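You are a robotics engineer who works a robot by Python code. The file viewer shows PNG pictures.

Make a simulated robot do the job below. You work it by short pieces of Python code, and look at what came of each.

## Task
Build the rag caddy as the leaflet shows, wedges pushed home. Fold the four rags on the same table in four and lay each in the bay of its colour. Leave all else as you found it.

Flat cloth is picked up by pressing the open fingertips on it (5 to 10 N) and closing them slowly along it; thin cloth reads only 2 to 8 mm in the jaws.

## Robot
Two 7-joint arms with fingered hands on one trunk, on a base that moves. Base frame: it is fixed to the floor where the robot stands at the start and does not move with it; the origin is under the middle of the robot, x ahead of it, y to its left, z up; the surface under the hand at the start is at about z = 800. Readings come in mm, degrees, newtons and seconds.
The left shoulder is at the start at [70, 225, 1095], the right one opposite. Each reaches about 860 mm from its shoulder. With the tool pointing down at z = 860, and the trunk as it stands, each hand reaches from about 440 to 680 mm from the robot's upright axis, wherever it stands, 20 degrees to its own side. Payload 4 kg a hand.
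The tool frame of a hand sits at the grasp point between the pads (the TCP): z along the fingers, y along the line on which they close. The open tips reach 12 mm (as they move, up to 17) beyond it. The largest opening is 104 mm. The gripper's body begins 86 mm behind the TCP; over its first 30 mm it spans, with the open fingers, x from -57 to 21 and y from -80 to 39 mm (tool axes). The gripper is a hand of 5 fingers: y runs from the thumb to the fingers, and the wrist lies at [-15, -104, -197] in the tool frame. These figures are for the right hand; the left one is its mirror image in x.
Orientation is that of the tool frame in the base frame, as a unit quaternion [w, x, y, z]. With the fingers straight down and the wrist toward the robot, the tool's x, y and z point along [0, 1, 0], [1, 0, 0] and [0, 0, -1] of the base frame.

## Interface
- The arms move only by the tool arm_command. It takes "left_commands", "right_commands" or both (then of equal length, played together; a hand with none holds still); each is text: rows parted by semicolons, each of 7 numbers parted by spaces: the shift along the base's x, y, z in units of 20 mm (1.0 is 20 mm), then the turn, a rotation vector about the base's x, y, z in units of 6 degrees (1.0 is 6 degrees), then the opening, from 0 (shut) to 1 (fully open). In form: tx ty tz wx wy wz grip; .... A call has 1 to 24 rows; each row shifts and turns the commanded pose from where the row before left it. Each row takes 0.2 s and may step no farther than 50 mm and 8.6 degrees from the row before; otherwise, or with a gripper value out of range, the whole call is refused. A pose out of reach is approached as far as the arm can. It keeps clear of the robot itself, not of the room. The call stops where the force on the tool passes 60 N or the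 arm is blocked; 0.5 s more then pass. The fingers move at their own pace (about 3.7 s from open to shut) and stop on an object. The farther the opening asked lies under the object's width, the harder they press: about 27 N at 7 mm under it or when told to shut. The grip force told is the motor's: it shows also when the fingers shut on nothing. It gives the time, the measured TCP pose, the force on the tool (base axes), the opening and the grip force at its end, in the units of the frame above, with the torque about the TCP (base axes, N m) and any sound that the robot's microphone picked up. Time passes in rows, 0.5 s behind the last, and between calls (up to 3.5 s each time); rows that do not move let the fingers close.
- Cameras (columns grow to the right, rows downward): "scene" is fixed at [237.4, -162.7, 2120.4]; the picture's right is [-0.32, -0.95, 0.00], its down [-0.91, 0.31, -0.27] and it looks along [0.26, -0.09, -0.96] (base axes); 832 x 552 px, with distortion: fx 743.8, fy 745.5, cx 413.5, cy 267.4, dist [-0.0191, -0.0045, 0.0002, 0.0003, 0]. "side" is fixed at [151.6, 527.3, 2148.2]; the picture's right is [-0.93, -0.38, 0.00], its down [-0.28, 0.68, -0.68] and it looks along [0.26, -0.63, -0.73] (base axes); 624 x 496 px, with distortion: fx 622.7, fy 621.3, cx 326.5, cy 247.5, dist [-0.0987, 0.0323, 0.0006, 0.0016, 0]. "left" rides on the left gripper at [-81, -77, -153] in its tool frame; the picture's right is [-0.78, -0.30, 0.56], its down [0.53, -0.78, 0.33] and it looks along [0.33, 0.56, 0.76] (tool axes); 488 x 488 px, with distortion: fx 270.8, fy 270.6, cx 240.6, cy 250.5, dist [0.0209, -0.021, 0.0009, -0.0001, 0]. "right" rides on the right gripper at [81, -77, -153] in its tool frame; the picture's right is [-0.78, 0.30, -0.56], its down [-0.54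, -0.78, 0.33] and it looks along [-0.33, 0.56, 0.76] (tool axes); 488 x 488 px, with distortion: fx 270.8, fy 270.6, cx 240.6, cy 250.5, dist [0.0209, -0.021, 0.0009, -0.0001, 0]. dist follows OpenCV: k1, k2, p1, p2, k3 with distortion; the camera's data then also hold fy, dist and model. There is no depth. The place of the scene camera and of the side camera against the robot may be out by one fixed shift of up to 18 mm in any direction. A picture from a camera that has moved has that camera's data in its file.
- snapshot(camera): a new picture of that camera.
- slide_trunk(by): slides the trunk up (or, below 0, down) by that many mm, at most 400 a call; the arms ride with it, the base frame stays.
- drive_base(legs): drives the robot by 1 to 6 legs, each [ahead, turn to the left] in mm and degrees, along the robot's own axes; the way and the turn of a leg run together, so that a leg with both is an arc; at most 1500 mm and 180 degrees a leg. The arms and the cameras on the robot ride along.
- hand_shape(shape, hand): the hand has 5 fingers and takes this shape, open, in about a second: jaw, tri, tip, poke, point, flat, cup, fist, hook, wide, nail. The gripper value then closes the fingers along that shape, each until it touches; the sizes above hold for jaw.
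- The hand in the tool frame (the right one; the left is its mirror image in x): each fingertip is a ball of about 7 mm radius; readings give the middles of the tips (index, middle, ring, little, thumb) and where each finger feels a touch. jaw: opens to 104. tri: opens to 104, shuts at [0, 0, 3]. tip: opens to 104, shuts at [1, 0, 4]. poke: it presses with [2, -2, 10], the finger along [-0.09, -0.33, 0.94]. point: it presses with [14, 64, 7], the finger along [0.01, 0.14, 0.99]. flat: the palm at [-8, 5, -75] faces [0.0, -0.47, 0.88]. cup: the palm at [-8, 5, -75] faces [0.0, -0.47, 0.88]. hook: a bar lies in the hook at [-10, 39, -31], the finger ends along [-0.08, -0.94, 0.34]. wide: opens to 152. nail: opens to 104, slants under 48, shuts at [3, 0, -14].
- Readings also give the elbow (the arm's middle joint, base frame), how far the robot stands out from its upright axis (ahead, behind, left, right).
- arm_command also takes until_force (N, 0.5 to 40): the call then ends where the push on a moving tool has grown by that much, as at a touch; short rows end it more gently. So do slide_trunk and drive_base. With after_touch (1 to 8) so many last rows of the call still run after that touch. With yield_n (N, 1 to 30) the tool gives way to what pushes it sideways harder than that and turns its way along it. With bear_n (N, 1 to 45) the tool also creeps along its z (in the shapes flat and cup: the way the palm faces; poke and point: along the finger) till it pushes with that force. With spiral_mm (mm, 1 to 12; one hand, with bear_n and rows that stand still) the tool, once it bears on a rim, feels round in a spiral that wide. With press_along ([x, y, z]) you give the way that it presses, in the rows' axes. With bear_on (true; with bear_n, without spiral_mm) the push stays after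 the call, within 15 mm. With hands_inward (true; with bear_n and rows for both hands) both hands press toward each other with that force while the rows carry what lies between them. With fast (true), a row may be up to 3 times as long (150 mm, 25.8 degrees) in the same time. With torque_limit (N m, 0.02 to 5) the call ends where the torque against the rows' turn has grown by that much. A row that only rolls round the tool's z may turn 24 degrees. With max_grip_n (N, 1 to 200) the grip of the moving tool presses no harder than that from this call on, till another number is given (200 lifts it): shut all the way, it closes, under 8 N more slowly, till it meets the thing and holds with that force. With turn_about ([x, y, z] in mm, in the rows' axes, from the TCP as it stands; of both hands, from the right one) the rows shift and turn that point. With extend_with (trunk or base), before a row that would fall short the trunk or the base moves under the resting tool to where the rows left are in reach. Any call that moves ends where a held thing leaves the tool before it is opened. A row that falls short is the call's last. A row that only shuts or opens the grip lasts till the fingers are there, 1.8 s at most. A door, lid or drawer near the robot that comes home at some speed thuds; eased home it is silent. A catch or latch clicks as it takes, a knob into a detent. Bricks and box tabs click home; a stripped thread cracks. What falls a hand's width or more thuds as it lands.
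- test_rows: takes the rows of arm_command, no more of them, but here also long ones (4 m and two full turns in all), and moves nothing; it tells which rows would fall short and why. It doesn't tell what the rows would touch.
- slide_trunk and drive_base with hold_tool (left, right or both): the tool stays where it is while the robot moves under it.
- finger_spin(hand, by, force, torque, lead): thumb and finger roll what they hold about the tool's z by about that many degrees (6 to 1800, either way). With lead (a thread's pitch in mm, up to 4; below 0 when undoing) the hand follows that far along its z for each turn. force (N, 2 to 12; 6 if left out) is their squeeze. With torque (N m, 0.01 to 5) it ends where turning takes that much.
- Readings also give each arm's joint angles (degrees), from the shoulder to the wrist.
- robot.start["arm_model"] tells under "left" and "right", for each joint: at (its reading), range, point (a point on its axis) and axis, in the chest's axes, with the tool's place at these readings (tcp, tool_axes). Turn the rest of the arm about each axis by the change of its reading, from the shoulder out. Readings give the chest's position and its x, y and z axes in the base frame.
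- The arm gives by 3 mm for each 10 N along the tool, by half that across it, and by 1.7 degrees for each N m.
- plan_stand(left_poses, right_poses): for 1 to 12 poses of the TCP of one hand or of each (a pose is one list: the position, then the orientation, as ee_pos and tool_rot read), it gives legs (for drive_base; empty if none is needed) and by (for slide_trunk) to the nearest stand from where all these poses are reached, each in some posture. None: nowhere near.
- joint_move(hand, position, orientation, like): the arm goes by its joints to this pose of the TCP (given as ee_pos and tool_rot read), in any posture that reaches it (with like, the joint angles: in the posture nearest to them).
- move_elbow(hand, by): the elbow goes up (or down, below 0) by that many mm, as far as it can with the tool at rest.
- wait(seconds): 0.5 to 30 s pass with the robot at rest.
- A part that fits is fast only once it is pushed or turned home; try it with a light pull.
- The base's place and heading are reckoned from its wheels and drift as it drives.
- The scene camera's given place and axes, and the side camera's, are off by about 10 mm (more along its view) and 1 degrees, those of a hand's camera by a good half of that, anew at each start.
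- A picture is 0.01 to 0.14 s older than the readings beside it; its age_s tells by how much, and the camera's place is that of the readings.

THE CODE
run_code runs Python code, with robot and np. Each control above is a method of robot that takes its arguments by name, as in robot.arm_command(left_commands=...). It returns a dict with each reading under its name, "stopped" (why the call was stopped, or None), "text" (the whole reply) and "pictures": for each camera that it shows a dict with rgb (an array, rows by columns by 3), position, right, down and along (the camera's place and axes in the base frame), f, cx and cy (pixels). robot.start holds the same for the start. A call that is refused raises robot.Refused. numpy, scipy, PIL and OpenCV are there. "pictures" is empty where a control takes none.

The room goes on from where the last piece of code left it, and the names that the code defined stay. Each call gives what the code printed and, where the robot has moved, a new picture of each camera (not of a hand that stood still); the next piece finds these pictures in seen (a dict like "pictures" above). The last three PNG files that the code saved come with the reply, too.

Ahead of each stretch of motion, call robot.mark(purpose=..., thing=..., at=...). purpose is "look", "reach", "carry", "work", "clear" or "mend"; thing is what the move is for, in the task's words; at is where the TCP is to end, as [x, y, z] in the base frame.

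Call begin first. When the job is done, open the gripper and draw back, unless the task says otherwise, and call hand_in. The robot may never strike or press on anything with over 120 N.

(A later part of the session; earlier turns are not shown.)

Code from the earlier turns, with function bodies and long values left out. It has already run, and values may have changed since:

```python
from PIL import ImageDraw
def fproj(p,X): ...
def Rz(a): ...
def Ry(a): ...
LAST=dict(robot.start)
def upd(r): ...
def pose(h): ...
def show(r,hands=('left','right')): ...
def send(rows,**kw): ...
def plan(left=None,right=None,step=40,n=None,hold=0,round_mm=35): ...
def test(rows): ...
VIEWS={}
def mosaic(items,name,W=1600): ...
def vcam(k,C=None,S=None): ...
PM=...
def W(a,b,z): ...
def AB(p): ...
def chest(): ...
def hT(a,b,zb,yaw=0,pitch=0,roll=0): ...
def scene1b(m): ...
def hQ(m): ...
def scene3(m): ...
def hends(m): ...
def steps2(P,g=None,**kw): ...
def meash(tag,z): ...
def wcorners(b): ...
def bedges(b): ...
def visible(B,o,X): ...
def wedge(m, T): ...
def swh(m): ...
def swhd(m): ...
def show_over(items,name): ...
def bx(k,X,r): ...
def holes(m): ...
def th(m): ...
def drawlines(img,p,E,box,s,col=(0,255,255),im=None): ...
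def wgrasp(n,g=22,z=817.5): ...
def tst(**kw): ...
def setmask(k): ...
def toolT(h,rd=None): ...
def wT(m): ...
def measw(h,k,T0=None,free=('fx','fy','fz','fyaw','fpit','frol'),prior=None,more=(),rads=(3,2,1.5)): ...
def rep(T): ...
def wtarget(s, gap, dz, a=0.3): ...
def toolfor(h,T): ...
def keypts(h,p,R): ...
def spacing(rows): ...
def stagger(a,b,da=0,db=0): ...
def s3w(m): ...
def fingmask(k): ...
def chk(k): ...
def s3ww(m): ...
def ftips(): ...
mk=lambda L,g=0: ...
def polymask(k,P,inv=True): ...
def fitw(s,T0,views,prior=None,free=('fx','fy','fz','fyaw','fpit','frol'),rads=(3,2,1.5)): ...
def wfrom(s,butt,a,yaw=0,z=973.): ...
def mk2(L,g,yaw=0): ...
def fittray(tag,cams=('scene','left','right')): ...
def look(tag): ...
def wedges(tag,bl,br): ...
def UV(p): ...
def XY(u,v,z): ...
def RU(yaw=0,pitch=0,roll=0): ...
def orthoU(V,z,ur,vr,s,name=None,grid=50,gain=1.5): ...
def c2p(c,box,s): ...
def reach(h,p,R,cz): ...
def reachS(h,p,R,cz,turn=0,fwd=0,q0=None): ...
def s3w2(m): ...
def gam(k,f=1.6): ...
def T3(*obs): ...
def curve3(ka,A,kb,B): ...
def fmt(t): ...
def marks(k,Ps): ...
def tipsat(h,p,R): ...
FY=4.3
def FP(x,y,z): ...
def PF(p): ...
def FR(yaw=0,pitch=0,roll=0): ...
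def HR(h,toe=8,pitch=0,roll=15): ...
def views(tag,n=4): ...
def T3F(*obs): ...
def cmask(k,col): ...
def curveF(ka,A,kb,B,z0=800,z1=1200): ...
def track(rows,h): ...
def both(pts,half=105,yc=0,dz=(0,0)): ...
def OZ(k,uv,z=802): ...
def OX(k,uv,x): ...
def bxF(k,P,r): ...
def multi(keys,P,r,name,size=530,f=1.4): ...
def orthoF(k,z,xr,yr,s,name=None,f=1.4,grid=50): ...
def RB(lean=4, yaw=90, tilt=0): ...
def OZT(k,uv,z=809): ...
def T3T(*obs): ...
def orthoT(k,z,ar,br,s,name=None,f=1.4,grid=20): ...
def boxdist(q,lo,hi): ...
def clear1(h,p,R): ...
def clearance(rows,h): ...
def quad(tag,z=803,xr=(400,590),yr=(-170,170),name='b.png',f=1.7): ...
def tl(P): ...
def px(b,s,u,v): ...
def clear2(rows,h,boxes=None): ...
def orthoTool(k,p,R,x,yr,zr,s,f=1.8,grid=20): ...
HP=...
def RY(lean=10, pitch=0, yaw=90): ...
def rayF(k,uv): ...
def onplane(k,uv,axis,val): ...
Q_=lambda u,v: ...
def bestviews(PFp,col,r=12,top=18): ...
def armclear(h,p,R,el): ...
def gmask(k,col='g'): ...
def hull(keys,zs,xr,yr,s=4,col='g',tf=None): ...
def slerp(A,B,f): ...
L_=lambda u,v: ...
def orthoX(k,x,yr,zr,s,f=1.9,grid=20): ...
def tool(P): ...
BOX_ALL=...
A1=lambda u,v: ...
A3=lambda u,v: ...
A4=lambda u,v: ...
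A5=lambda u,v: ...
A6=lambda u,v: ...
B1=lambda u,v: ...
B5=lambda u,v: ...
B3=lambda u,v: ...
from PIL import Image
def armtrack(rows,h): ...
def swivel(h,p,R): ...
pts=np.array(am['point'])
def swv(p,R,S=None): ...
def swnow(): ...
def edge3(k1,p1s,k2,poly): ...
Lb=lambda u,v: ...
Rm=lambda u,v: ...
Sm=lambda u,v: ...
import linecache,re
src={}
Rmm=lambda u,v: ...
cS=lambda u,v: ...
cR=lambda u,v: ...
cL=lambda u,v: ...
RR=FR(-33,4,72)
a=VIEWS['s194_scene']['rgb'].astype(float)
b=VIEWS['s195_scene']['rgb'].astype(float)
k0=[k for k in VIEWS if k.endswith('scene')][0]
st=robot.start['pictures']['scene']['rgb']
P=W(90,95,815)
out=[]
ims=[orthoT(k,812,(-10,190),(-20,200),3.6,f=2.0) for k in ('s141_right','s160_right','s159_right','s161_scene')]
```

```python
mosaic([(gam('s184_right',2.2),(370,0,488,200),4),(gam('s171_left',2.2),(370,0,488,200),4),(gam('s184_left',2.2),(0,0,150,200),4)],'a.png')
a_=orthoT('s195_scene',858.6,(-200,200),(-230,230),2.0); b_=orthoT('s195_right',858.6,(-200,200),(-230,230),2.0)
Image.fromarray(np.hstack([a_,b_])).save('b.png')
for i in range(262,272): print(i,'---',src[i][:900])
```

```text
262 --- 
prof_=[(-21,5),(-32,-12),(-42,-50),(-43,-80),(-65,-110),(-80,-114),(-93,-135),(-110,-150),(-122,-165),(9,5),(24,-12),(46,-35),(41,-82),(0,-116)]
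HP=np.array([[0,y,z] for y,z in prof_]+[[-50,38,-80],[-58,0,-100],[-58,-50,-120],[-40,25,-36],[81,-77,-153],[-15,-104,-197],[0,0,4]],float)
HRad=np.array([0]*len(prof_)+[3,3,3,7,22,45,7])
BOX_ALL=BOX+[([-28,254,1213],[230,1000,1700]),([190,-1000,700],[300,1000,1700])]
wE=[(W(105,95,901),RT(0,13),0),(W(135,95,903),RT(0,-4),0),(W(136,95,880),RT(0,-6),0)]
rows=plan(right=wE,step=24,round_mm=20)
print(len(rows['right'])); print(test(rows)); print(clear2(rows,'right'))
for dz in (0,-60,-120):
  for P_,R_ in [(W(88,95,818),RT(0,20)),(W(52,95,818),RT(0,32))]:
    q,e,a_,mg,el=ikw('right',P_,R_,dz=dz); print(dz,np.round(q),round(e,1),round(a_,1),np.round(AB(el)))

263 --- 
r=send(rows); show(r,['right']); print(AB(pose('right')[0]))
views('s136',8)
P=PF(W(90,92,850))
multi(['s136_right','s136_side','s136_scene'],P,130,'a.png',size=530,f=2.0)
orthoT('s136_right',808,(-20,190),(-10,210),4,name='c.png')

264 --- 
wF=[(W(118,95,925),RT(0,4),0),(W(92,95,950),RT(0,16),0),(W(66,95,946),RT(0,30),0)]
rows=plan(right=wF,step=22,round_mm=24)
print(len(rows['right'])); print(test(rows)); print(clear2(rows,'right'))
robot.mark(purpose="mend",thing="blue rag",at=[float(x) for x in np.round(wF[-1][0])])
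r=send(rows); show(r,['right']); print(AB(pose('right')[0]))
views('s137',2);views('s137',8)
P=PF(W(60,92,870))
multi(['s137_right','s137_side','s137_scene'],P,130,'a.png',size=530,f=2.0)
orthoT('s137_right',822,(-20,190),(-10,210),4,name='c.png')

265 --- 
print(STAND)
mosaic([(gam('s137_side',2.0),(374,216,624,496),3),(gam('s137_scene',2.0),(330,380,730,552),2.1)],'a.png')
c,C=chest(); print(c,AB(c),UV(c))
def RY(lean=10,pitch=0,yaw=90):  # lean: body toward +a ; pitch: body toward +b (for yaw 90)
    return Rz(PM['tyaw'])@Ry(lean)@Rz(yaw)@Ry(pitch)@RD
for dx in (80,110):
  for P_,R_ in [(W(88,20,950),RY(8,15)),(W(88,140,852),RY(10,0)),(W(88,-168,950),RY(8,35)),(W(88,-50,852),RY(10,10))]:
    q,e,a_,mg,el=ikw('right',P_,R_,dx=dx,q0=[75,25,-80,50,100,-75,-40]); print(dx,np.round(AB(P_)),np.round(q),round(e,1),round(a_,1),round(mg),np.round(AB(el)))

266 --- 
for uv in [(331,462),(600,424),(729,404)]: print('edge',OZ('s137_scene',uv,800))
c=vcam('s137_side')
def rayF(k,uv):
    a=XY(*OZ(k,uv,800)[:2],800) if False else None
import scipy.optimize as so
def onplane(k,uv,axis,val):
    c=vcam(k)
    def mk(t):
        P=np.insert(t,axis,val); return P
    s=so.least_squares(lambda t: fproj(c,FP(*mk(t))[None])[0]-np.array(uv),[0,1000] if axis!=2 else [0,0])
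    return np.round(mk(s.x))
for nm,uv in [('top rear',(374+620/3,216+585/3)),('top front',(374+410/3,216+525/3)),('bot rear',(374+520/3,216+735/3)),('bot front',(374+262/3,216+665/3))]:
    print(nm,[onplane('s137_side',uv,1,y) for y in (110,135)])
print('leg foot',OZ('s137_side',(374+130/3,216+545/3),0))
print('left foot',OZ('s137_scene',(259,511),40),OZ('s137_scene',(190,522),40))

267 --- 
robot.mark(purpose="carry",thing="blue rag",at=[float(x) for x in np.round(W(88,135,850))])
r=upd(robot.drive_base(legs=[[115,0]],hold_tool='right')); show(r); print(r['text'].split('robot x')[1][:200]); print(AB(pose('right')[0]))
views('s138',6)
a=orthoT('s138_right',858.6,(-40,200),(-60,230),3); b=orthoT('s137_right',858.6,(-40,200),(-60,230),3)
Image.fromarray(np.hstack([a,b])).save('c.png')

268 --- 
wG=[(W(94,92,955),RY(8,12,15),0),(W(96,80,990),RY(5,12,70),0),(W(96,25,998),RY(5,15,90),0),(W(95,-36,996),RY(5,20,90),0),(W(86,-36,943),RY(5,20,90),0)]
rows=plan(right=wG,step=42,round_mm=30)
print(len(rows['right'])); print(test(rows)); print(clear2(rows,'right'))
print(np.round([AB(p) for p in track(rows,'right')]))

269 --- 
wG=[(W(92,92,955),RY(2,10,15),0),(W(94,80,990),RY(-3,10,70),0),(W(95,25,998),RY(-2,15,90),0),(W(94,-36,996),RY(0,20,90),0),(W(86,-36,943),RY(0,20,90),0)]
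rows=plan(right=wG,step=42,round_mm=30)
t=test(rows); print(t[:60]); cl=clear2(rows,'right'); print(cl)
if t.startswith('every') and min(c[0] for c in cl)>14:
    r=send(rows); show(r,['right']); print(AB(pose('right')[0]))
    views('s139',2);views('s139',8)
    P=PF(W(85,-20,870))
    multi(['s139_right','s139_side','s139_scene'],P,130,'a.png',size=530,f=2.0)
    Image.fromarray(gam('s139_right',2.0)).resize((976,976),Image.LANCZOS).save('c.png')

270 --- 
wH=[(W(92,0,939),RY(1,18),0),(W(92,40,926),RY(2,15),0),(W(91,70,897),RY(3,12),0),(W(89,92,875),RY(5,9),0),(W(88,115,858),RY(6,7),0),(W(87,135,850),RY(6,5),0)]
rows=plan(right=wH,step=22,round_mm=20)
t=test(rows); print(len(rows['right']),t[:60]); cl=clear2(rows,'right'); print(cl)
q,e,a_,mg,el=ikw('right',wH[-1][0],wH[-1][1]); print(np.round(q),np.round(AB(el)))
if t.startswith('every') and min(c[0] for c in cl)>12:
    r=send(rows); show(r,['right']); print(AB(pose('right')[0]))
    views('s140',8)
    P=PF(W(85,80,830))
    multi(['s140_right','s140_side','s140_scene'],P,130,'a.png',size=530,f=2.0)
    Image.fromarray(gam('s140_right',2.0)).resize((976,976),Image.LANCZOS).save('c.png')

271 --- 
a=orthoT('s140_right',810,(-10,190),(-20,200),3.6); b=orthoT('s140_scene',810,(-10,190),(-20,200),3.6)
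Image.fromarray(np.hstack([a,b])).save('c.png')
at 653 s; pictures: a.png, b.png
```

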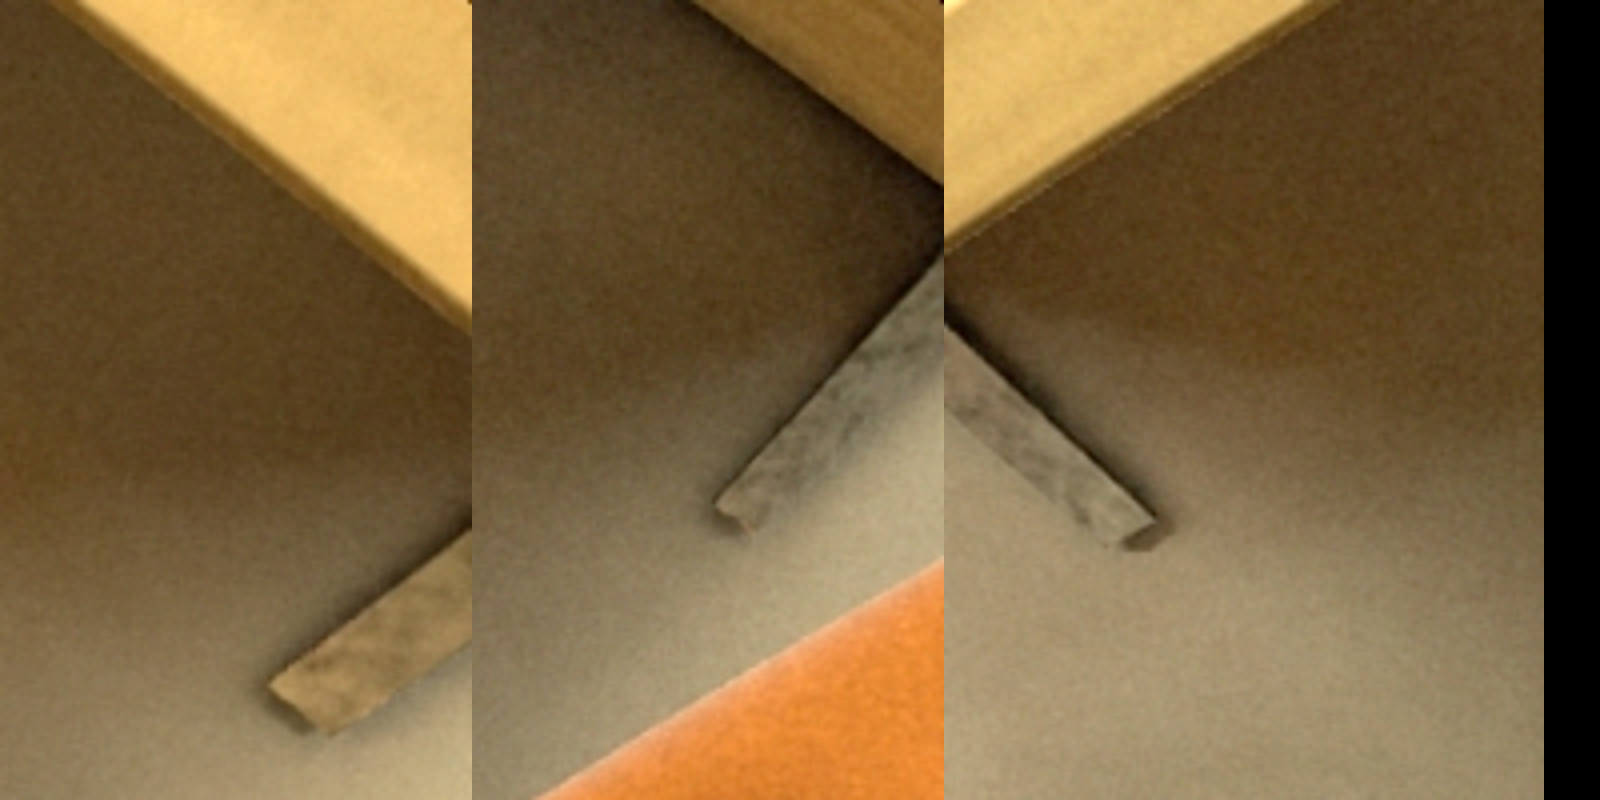

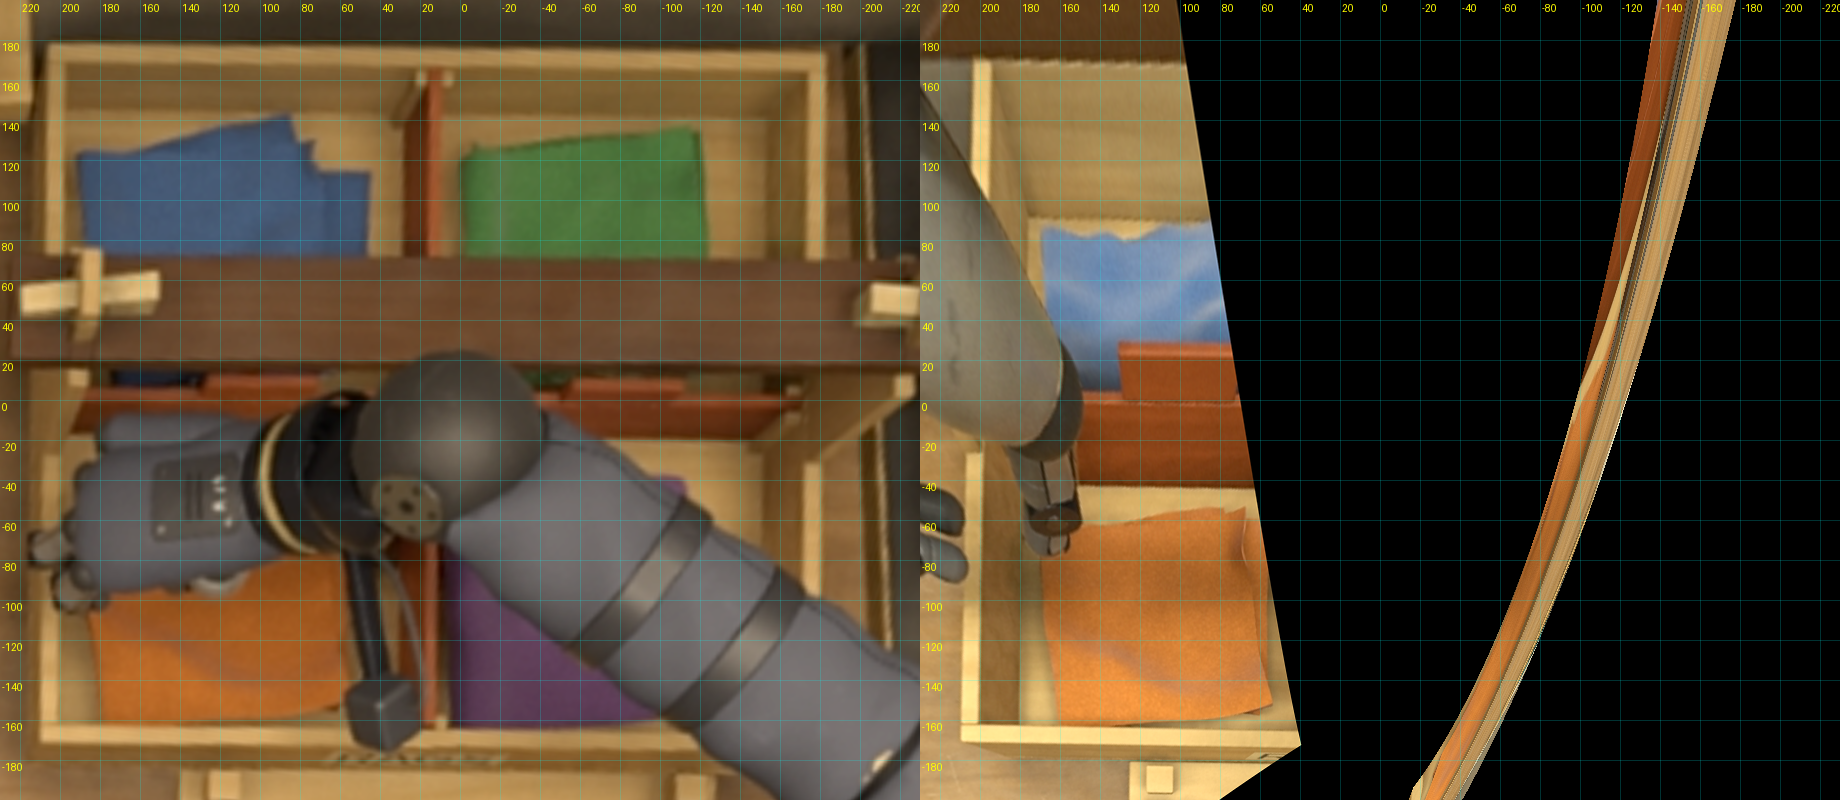

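```python
o=W(2,12,0); PM['tx'],PM['ty']=o[:2]; PM['tyaw']-=0.7
BOX_ALL[11]=([-34,240,1213],[230,1000,1700])
p,R=pose('right'); P=PF(p+R@np.array([81,-77,-153.]))
multi(['s195_scene','s195_side'],P,45,'a.png',size=790,f=2.0)
def ov(k,ptsT,name,box,s):
    im=Image.fromarray(gam(k,2.0)).crop(box).resize((int((box[2]-box[0])*s),int((box[3]-box[1])*s)),Image.LANCZOS); d=ImageDraw.Draw(im)
    for q,col in ptsT:
        uv=fproj(vcam(k),np.array(q)[None])[0]; x,y=(uv[0]+.5-box[0])*s,(uv[1]+.5-box[1])*s; d.ellipse([x-3,y-3,x+3,y+3],fill=col)
    return np.array(im)
T=[(p+R@q,'red') for q in HP]+[(p+R@np.array([81,-77,-153.]),'lime')]
A_=ov('s195_scene',T,'',(470,180,630,320),5); B_=ov('s195_side',T,'',(285,180,413,292),6.25)
Image.fromarray(np.hstack([A_,B_])).save('b.png')
print('bracket',[ (AB(FP(*T3F(('s184_right',(445,176)),('s171_left',(435.7,128.7)))[0]))).round(),T3F(('s184_right',(445,176)),('s171_left',(435.7,128.7)))[1]])
for k,uv in [('s184_right',(128,124)),('s184_right',(255,250)),('s185_left',(382,33)),('s185_left',(102,165)),('s186_right',(420,85)),('s186_left',(100,24))]:
    q=OZ(k,uv,800); print(k,AB(FP(q[0],q[1],800)).round())
```

```text
s195_scene (545, 263, 605, 323) 13.17
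s195_side (350, 221, 387, 258) 21.35
bracket [array([ 181.,  278., 1111.]), [1.2, 1.2]]
s184_right [149. 774. 800.]
s184_right [159. 384. 800.]
s185_left [183. 179. 800.]
s185_left [151. 774. 800.]
s186_right [169. 355. 800.]
s186_left [141. 588. 800.]
at 653 s; pictures: a.png, b.png
```

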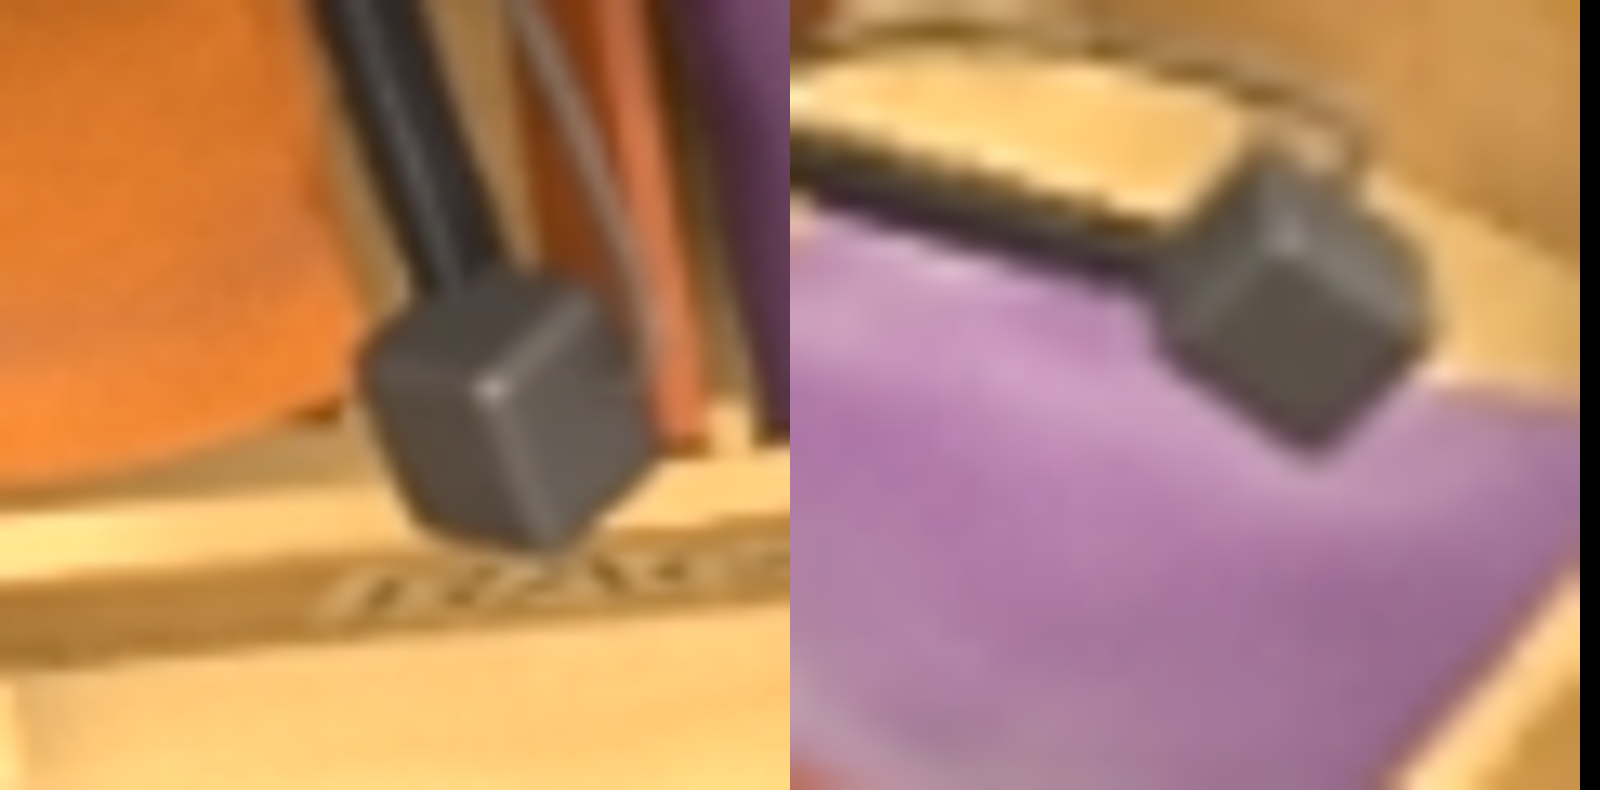

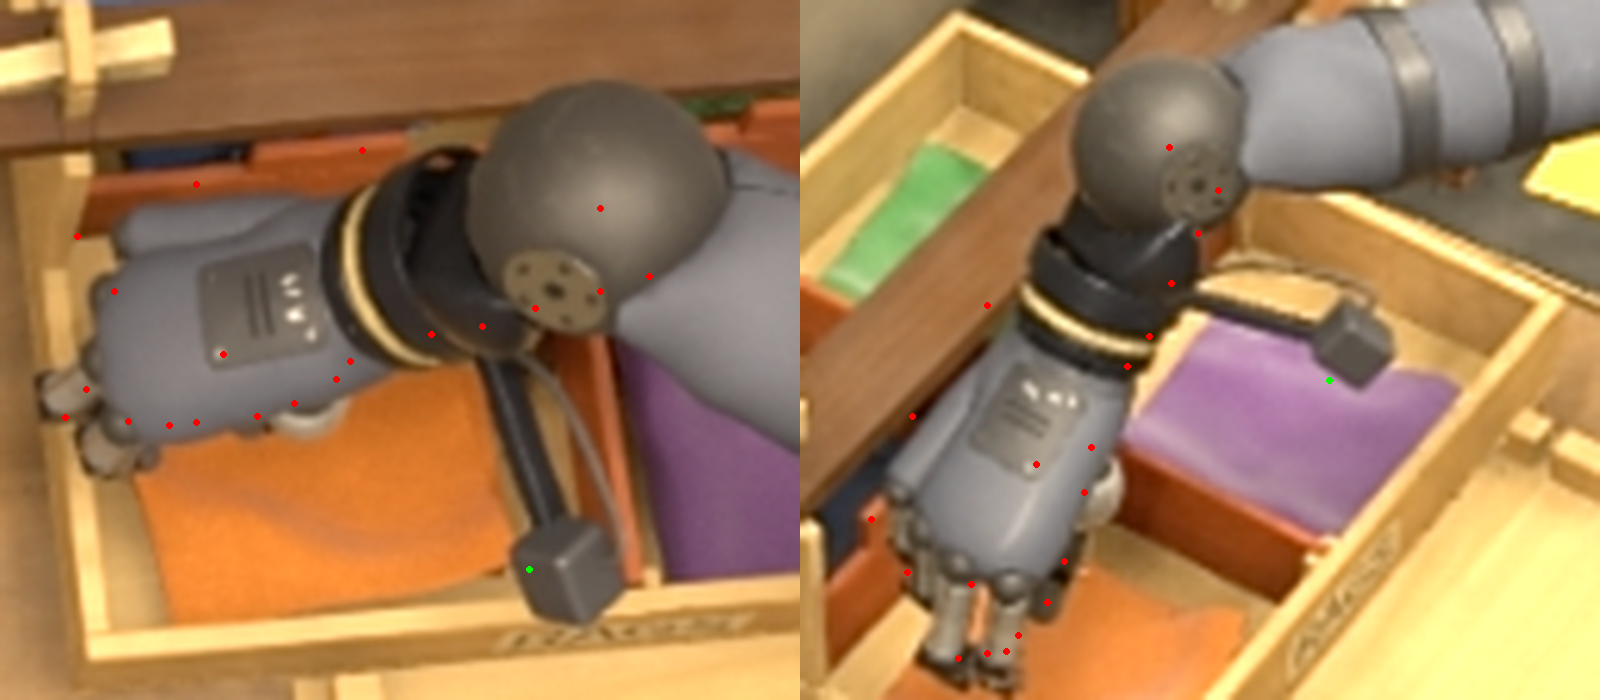

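```python
HP=np.array([[0,y,z] for y,z in [(-30,5),(-41,-12),(-48,-50),(-45,-80),(-65,-110),(-80,-114),(-93,-135),(-110,-150),(-122,-165),(30,5),(45,-12),(67,-35),(45,-82),(0,-116)]]+[[-50,38,-80],[-55,0,-100],[-52,-50,-120],[-40,25,-36],[86,-85,-164],[-15,-104,-197],[0,0,4]],float)
HRad=np.array([0]*14+[3,3,3,7,19,38,7])
BOX_ALL[12]=([196,-1000,700],[300,200,1700]); BOX_ALL.append(([165,200,700],[300,1000,1700]))
dv=Rz(FY)@np.array([115.,0,0]); print(AB(pose('right')[0]).round())
Ppre=W(104,105,1012)-dv; print(AB(Ppre).round())
wr=[(W(-104,140,985),RB(4,90,-3),0.3),(W(-60,100,1014),RB(2,90,-3),0.3),(Ppre,RY(0,3,90),0.3)]
rows=plan(right=wr,step=36,round_mm=30); t=test(rows); print(len(rows['right']),t[:80],clear2(rows,'right'))
c_,C_=chest()
print('pre',swv(Ppre,RY(0,3,90),c_+C_@pts[1]),'post',swv(Ppre+dv,RY(0,3,90),c_+dv+C_@pts[1]),'pinch',swv(W(122,105,822),RY(2,2,90),c_+dv+C_@pts[1]))
def clr(p,R):
    best=[]
    for i,(q,rad) in enumerate(zip(HP,HRad)):
        q=AB(p+R@q); best.append(min((int(boxdist(q,lo,hi)-rad),i,j) for j,(lo,hi) in enumerate(BOX_ALL)))
    return sorted(best)[:4]
for a_,le,pi,z in [(122,2,2,822),(124,2,3,822),(120,3,3,822),(118,2,3,860),(110,0,3,950)]: print(a_,le,pi,z,clr(W(a_,105,z),RY(le,pi,90)))
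```

```text
[-108.  156.  916.]
[  -6.   71. 1012.]
7 every row is in reach
right fingertips at the last pose, as now bent (base frame [(36, 17, 3), (45, 17, 1), (40, 17, 1), (42, 17, 1), (34, 20, 0), (28, 20, 0), (28, 20, 0)]
pre (569, 147, [138, 138, 138, 138, 138, 138, 129]) post (569, 147, [29, 29, 29, 29, 29, 29, 29]) pinch (604, 107, [4, 4, 4, 4, 4, -15, -23])
122 2 2 822 [(-4, 17, 7), (6, 18, 0), (12, 11, 8), (12, 15, 12)]
124 2 3 822 [(-6, 17, 7), (9, 18, 0), (10, 15, 12), (11, 19, 12)]
120 3 3 822 [(-2, 17, 7), (9, 18, 0), (12, 11, 8), (12, 15, 12)]
118 2 3 860 [(16, 15, 12), (17, 19, 12), (18, 16, 12), (22, 14, 12)]
110 0 3 950 [(28, 15, 12), (31, 16, 12), (33, 14, 12), (33, 19, 12)]
at 653 s; pictures: scene, side
```

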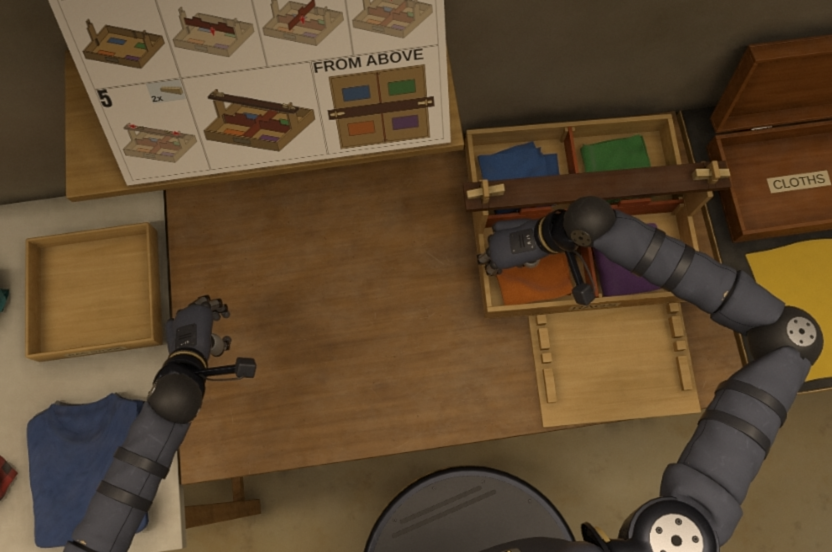

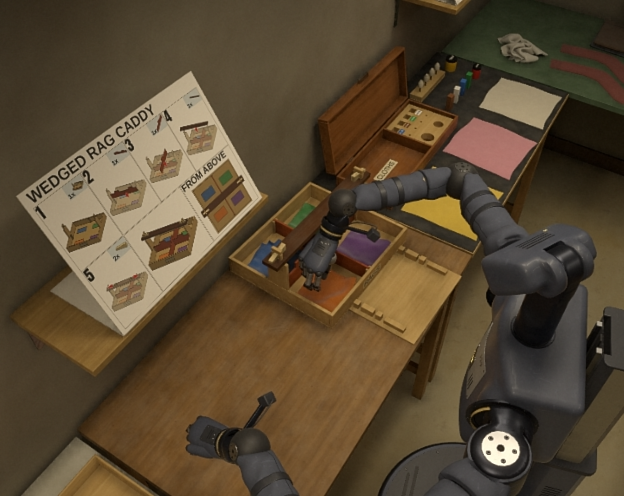

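```python
multi(['s181_scene','s181_left','s181_right'],[545,-15,965],60,'a.png',size=790,f=2.2)
multi(['s194_side','s193_side','s188_side'],PF(W(-70,140,880)),50,'b.png',size=530,f=2.2)
V=VIEWS['s181_right']; print([k for k in V if k!='rgb'])
```

```text
s181_scene (338, 260, 412, 334) 10.68
s181_left (337, 292, 423, 378) 9.19
s181_right (217, 205, 409, 397) 4.11
s194_side (292, 259, 330, 297) 13.95
s193_side (292, 259, 330, 297) 13.95
s188_side (292, 259, 330, 297) 13.95
['position', 'right', 'down', 'along', 'f', 'cx', 'cy', 'fy', 'dist', 'model', 'age_s', 'cam', 'read']
at 653 s; pictures: a.png, b.png
```

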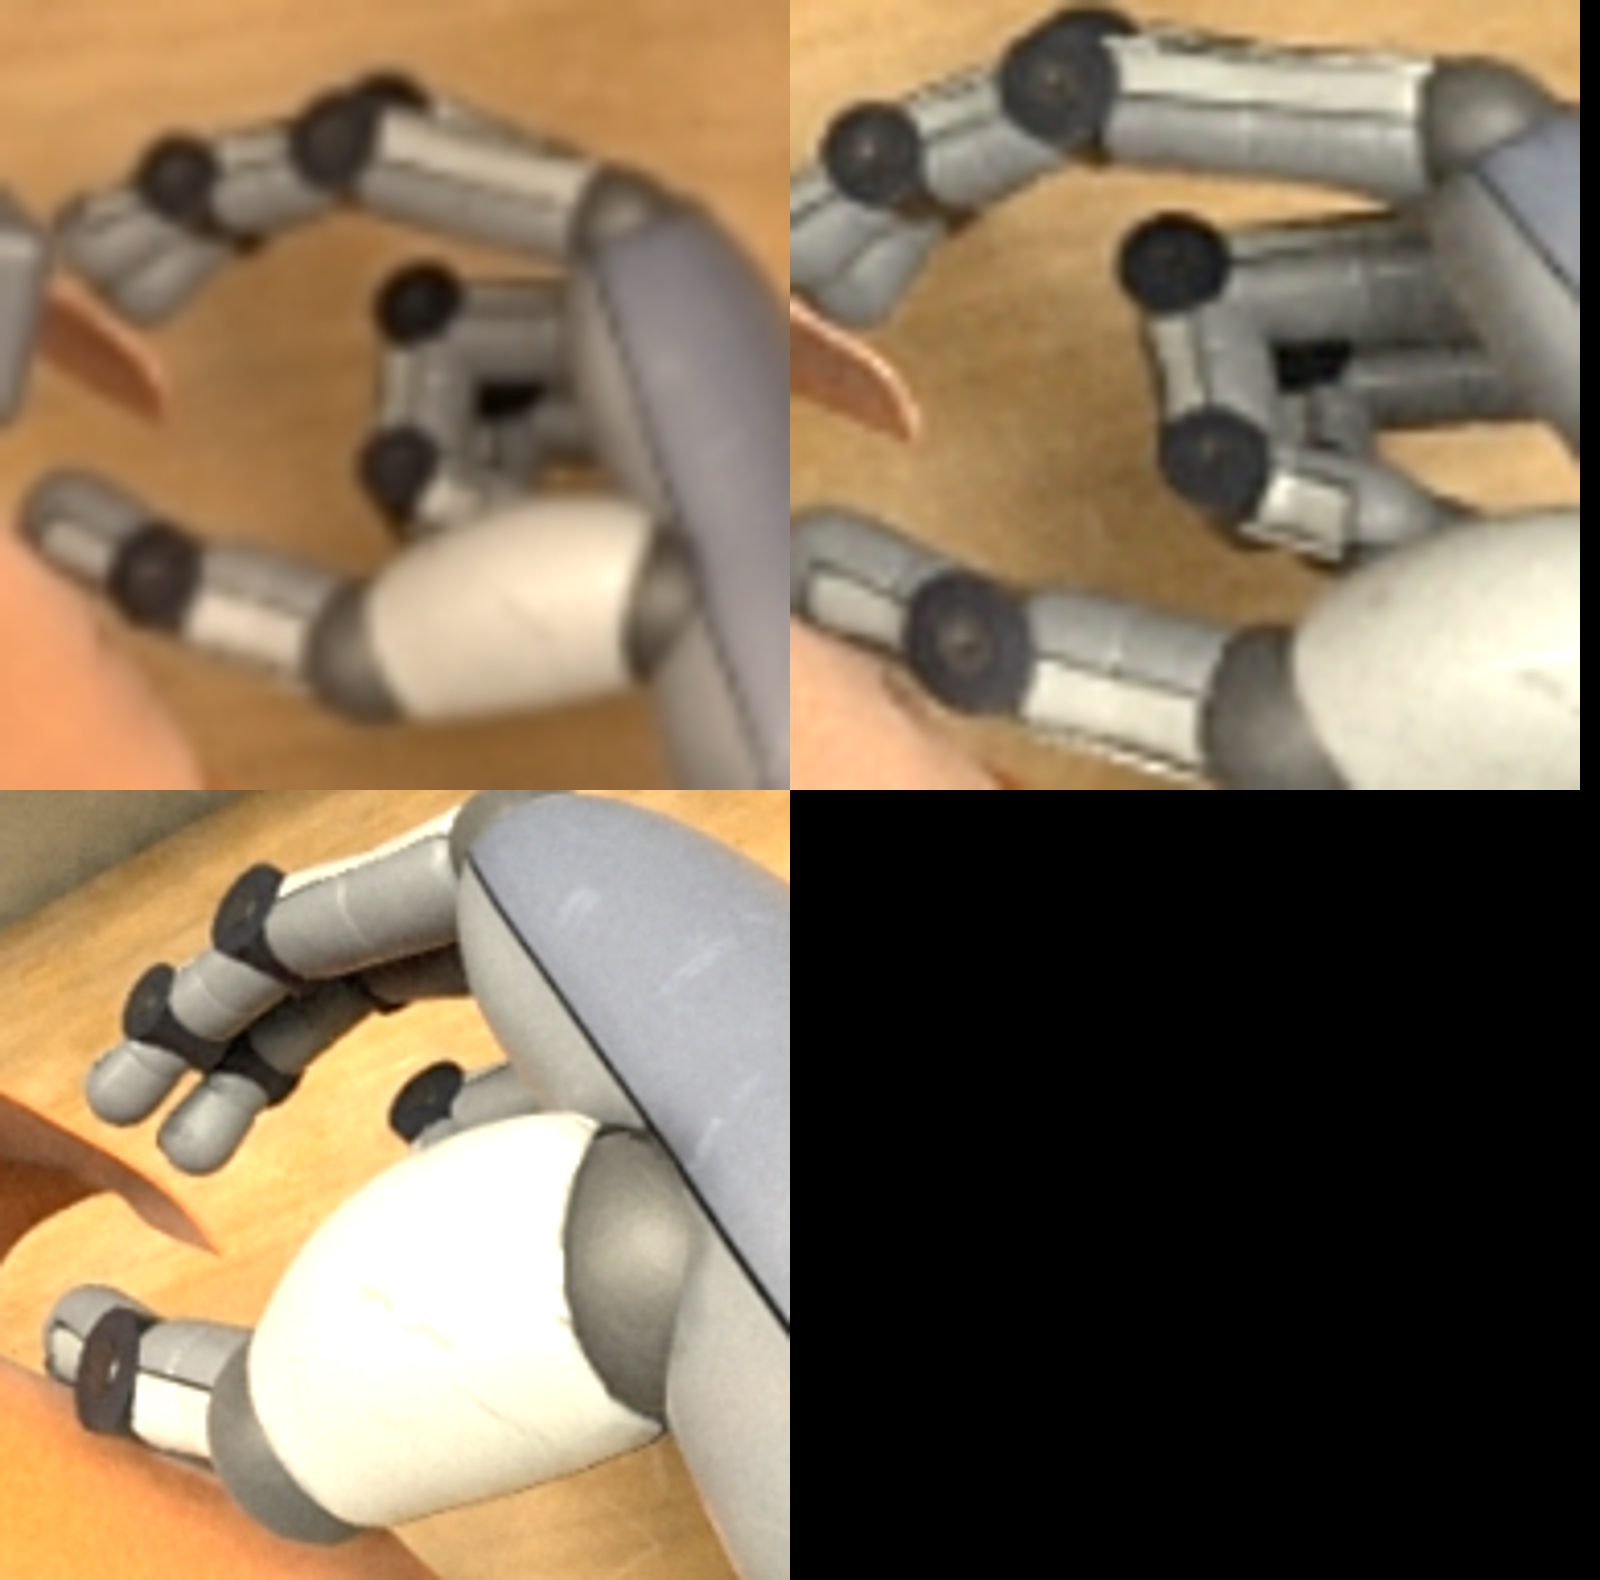

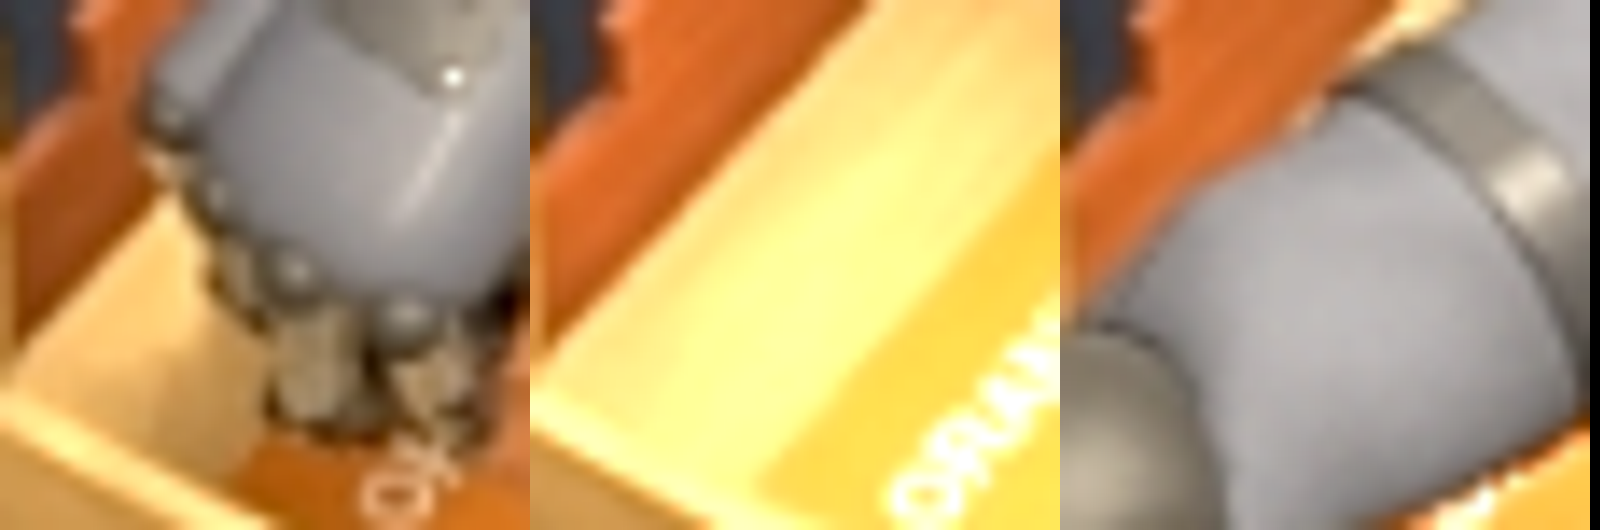

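```python
pT=np.array([540.3,-144.3,970.4]); RT_=RR
sS=lambda u,v:('s181_scene',(338+u/10.68-.45,260+v/10.68-.45)); sL=lambda u,v:('s181_left',(337+(u-790)/9.19-.45,292+v/9.19-.45)); sR=lambda u,v:('s181_right',(217+u/4.11-.38,205+(v-790)/4.11-.38))
for nm,ob in [('ring PIP',[sS(418,300),sL(1173,262),sR(425,1100)]),('index PIP',[sS(338,137),sL(1055,80),sR(245,912)]),('index DIP',[sS(178,172),sL(868,152),sR(147,1003)]),('thumb IP',[sS(152,575),sL(962,645),sR(108,1368)])]:
    X,e=T3F(*ob); print(nm,(RT_.T@(FP(*X)-pT)).round(1),e)
```

```text
ring PIP [-23.8  24.6 -35.3] [0.9, 1.0, 0.2]
index PIP [ 17.3  34.9 -34.9] [0.8, 1.1, 0.4]
index DIP [ 15.7  28.1 -10.1] [0.9, 0.9, 0.1]
thumb IP [  6.6 -31.3 -16.2] [1.2, 0.7, 0.5]
at 653 s; pictures: none, as the robot has not moved
```

```python
HP[17]=[-32,25,-35]; HRad[17]=9
HP=np.vstack([HP,[-45,17,-44],[-20,60,-35]]); HRad=np.append(HRad,[8,4])
c_,C_=chest()
for a_,b_,le,pi,yw,z in [(110,102,0,3,105,821),(108,102,0,3,105,821),(108,102,0,3,108,821),(110,100,0,4,102,821),(106,102,0,3,105,900),(100,102,0,3,100,1012)]:
    print(a_,le,pi,yw,z,clr(W(a_,b_,z),RY(le,pi,yw)),swv(W(a_,b_,z),RY(le,pi,yw),c_+dv+C_@pts[1]))
```

```text
110 0 3 105 821 [(8, 18, 0), (9, 19, 12), (10, 21, 7), (15, 22, 8)] (607, 102, [0, 0, 0, 0, 0, -12, -20])
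108 0 3 105 821 [(7, 18, 0), (11, 19, 12), (12, 21, 7), (15, 22, 8)] (605, 105, [1, 1, 1, 1, 1, -14, -21])
108 0 3 108 821 [(6, 19, 12), (11, 18, 0), (13, 21, 7), (15, 22, 8)] (609, 99, [-3, -3, -3, -3, -3, -11, -18])
110 0 4 102 821 [(5, 18, 0), (8, 21, 7), (14, 19, 12), (16, 22, 8)] (602, 110, [4, 4, 4, 4, 4, -15, -23])
106 0 3 105 900 [(13, 19, 12), (25, 16, 12), (35, 15, 12), (43, 21, 12)] (592, 122, [3, 3, 3, 3, 3, 3, 3])
100 0 3 100 1012 [(26, 19, 12), (34, 16, 12), (39, 15, 12), (47, 21, 12)] (581, 135, [16, 16, 16, 16, 16, 16, 16])
at 653 s; pictures: none, as the robot has not moved
```

```python
Ppre=W(98,102,1012)-dv; Rpre=RY(0,3,98)
wr=[(W(-104,140,985),RB(4,91,-3),0.28),(W(-62,100,1014),RB(2,94,-3),0.28),(Ppre,Rpre,0.28)]
rows=plan(right=wr,step=36,round_mm=30); t=test(rows); cl=clear2(rows,'right'); print(len(rows['right']),t[:60],cl)
robot.mark(purpose="mend",thing="blue rag, take it out to refold it",at=[float(x) for x in np.round(W(109,102,822))])
if t.startswith('every') and min(cl)[0]>15:
    r=send(rows); show(r,['right']); p,R=pose('right'); el=np.array(LAST['right_elbow'])
    ac=min(armclear('right',p+dv*f,R,el+dv*f) for f in (0.25,0.5,0.75,1)); hc=min(clear2({'right':[list(dv/200)+[0,0,0,0]]*10},'right')); print(AB(p),AB(el),ac,hc)
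    if ac[0]>12 and hc[0]>15:
        r=upd(robot.drive_base(legs=[[115,0]])); show(r); print(r['robot x, y, heading'],AB(pose('right')[0]))
        views('s196',4)
        a_=orthoT('s196_right',858.6,(-40,200),(-60,230),2.7); b_=orthoT('s196_right',812,(-40,200),(-60,230),2.7)
        Image.fromarray(np.hstack([a_,b_])).save('c.png')
```

```text
7 every row is in reach
right fingertips at the last pose, as  [(35, 21, 0), (41, 21, 1), (43, 21, 1), (43, 17, 1), (36, 20, 0), (28, 20, 0), (28, 20, 0)]
t 654.3 stopped: None
  right [596.5, -525.3, 1011.2] ypr [84.5  2.9  0.3] F [-1.8, -1.8, -1.6] M [0.14, -0.08, -0.19] w 28.8 gf 0.1 q [ 90.  52. -75.  59. 115. -92. -70.] el [301.0, -658.0, 1150.0]
  > right joints allow a turn about the tool's z of: [230.0, -40.0]
  > stops so far: 1, the hardest at 83 N
[ -11.9   68.2 1011.2] [-269.6 -128.  1150. ] (21, np.float64(0.0), 12) (27, 20, 0)
t 655.9 stopped: None
  left [684.3, 78.8, 914.0] ypr [-3.3 -7.7 -9.9] F [0.1, 1.0, -1.5] M [-0.49, -0.2, 0.07] w 28.4 gf 0.1 q [ 86.  60. -95. 103.  59. -43.  53.] el [308.0, 317.0, 1132.0]
  right [710.3, -517.2, 1010.6] ypr [84.4  3.   0.2] F [-2.3, -2.3, -2.0] M [0.38, -0.28, -0.18] w 28.8 gf 0.2 q [ 90.  52. -75.  60. 115. -91. -69.] el [414.0, -650.0, 1150.0]
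  > stops so far: 1, the hardest at 83 N
[91.6, -200.4, 3.9] [  97.2  101.8 1010.6]
at 656 s; pictures: scene, right, left, side, c.png
```

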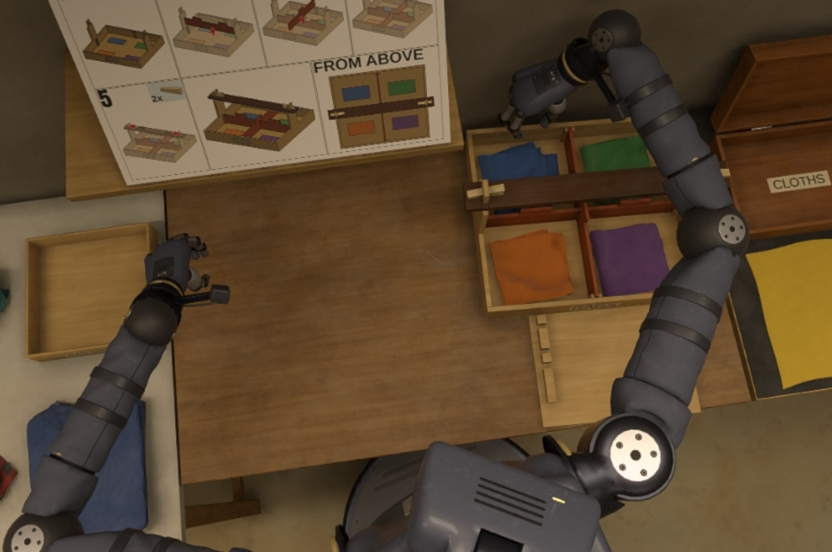

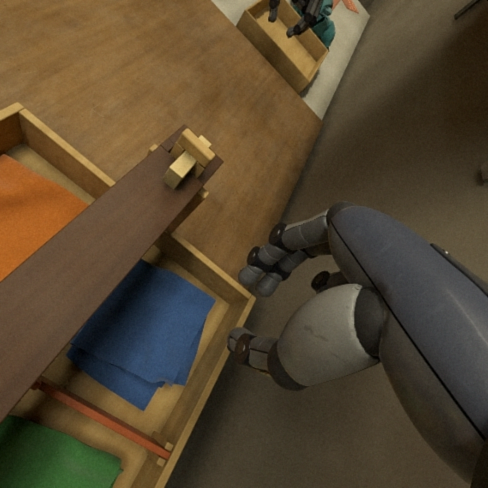

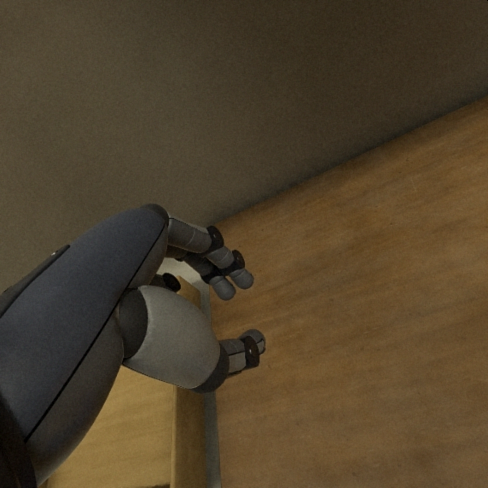

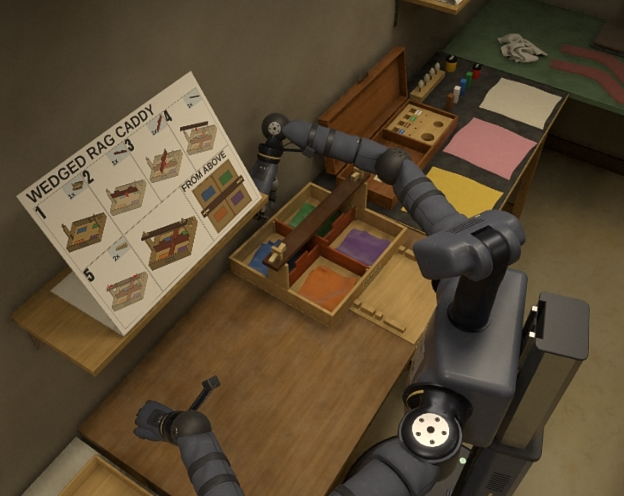

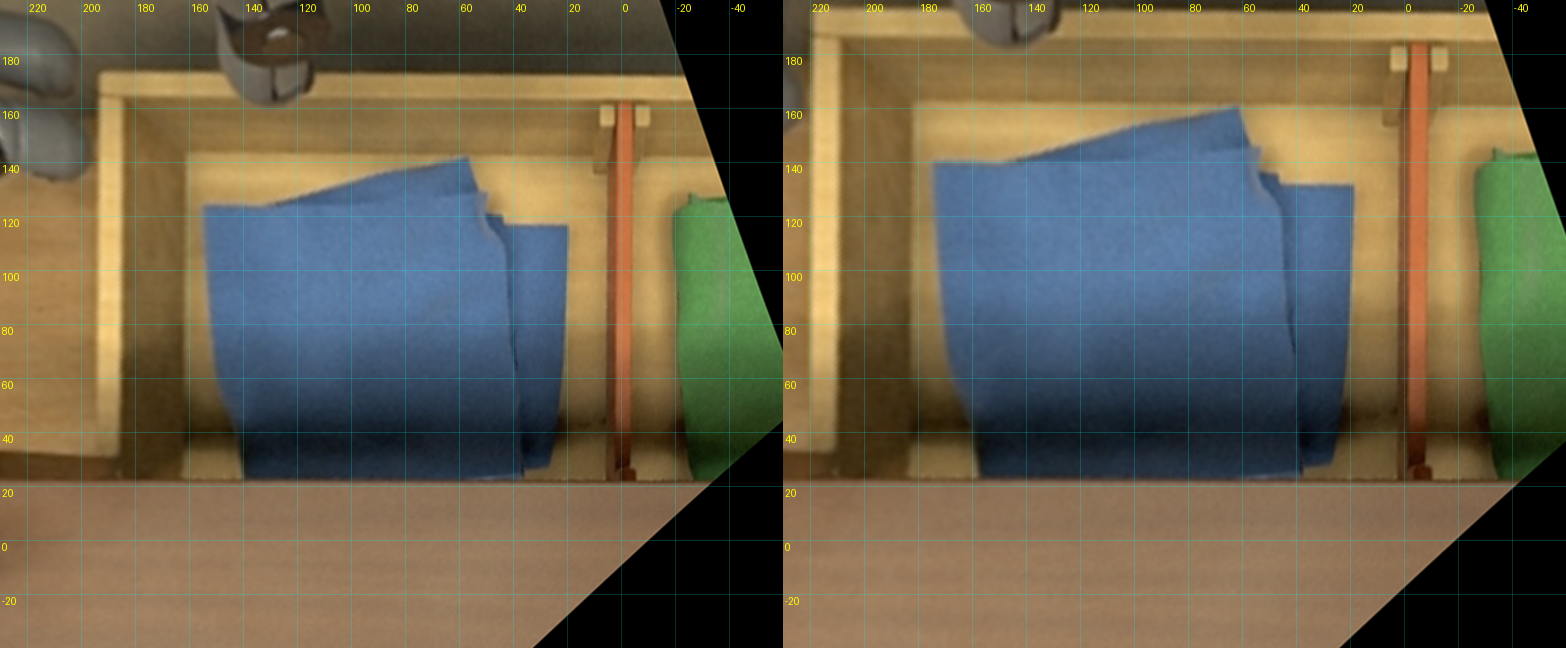

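```python
o=W(-2.5,-1.3,0); PM['tx'],PM['ty']=o[:2]
Rp=RY(0,3,105)
wr=[(W(106,102,930),Rp,0.28),(W(110,102,862),Rp,0.28)]
rows=plan(right=wr,step=30,round_mm=20); t=test(rows); cl=clear2(rows,'right'); print(len(rows['right']),t[:60],cl)
if t.startswith('every') and min(cl)[0]>7:
    r=send(rows); show(r,['right']); p,R=pose('right'); el=np.array(LAST['right_elbow']); print(AB(p),AB(el)); S_=swnow()
    wv=p+R@np.array([-15,-104,-197]); pf=W(110,102,821); wf=pf+Rp@np.array([-15,-104,-197]); elf=el+(wf-wv)*0.55
    print('handle clearance now/final',[min(boxdist(AB(w_*(1-t_)+e_*t_),*BOX_ALL[j])-45 for t_ in np.linspace(0,1,20) for j in (0,1,2)) for w_,e_ in ((wv,el),(wf,elf))])
    views('s197',4)
    multi(['s197_scene','s197_side'],PF(W(70,20,960)),150,'a.png',size=790,f=2.0)
```

```text
7 every row is in reach
right fingertips at the last pose, as  [(27, 19, 12), (21, 19, 12), (16, 19, 12), (12, 19, 12), (11, 19, 12), (9, 19, 12), (9, 19, 12)]
t 657.7 stopped: None
  right [718.9, -521.3, 862.6] ypr [92.   3.1  0.1] F [-1.5, 0.2, 0.1] M [-0.08, -0.2, 0.04] w 28.8 gf 0.0 q [ 76.  47. -77.  50. 115. -84. -89.] el [427.0, -628.0, 1092.0]
  > right joints allow a turn about the tool's z of: [250.0, -30.0]
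  > stops so far: 1, the hardest at 83 N
[109.  101.1 862.6] [-151.2  -68.9 1092. ]
swivel 96.0 chest [  91.6 -199.8 1146.8] clear (0, np.float64(0.0), 12)
handle clearance now/final [np.float64(57.80375563790996), np.float64(23.59952064264752)]
s197_scene (495, 66, 663, 235) 4.7
s197_side (241, 155, 350, 264) 7.25
at 658 s; pictures: scene, right, side, a.png
```

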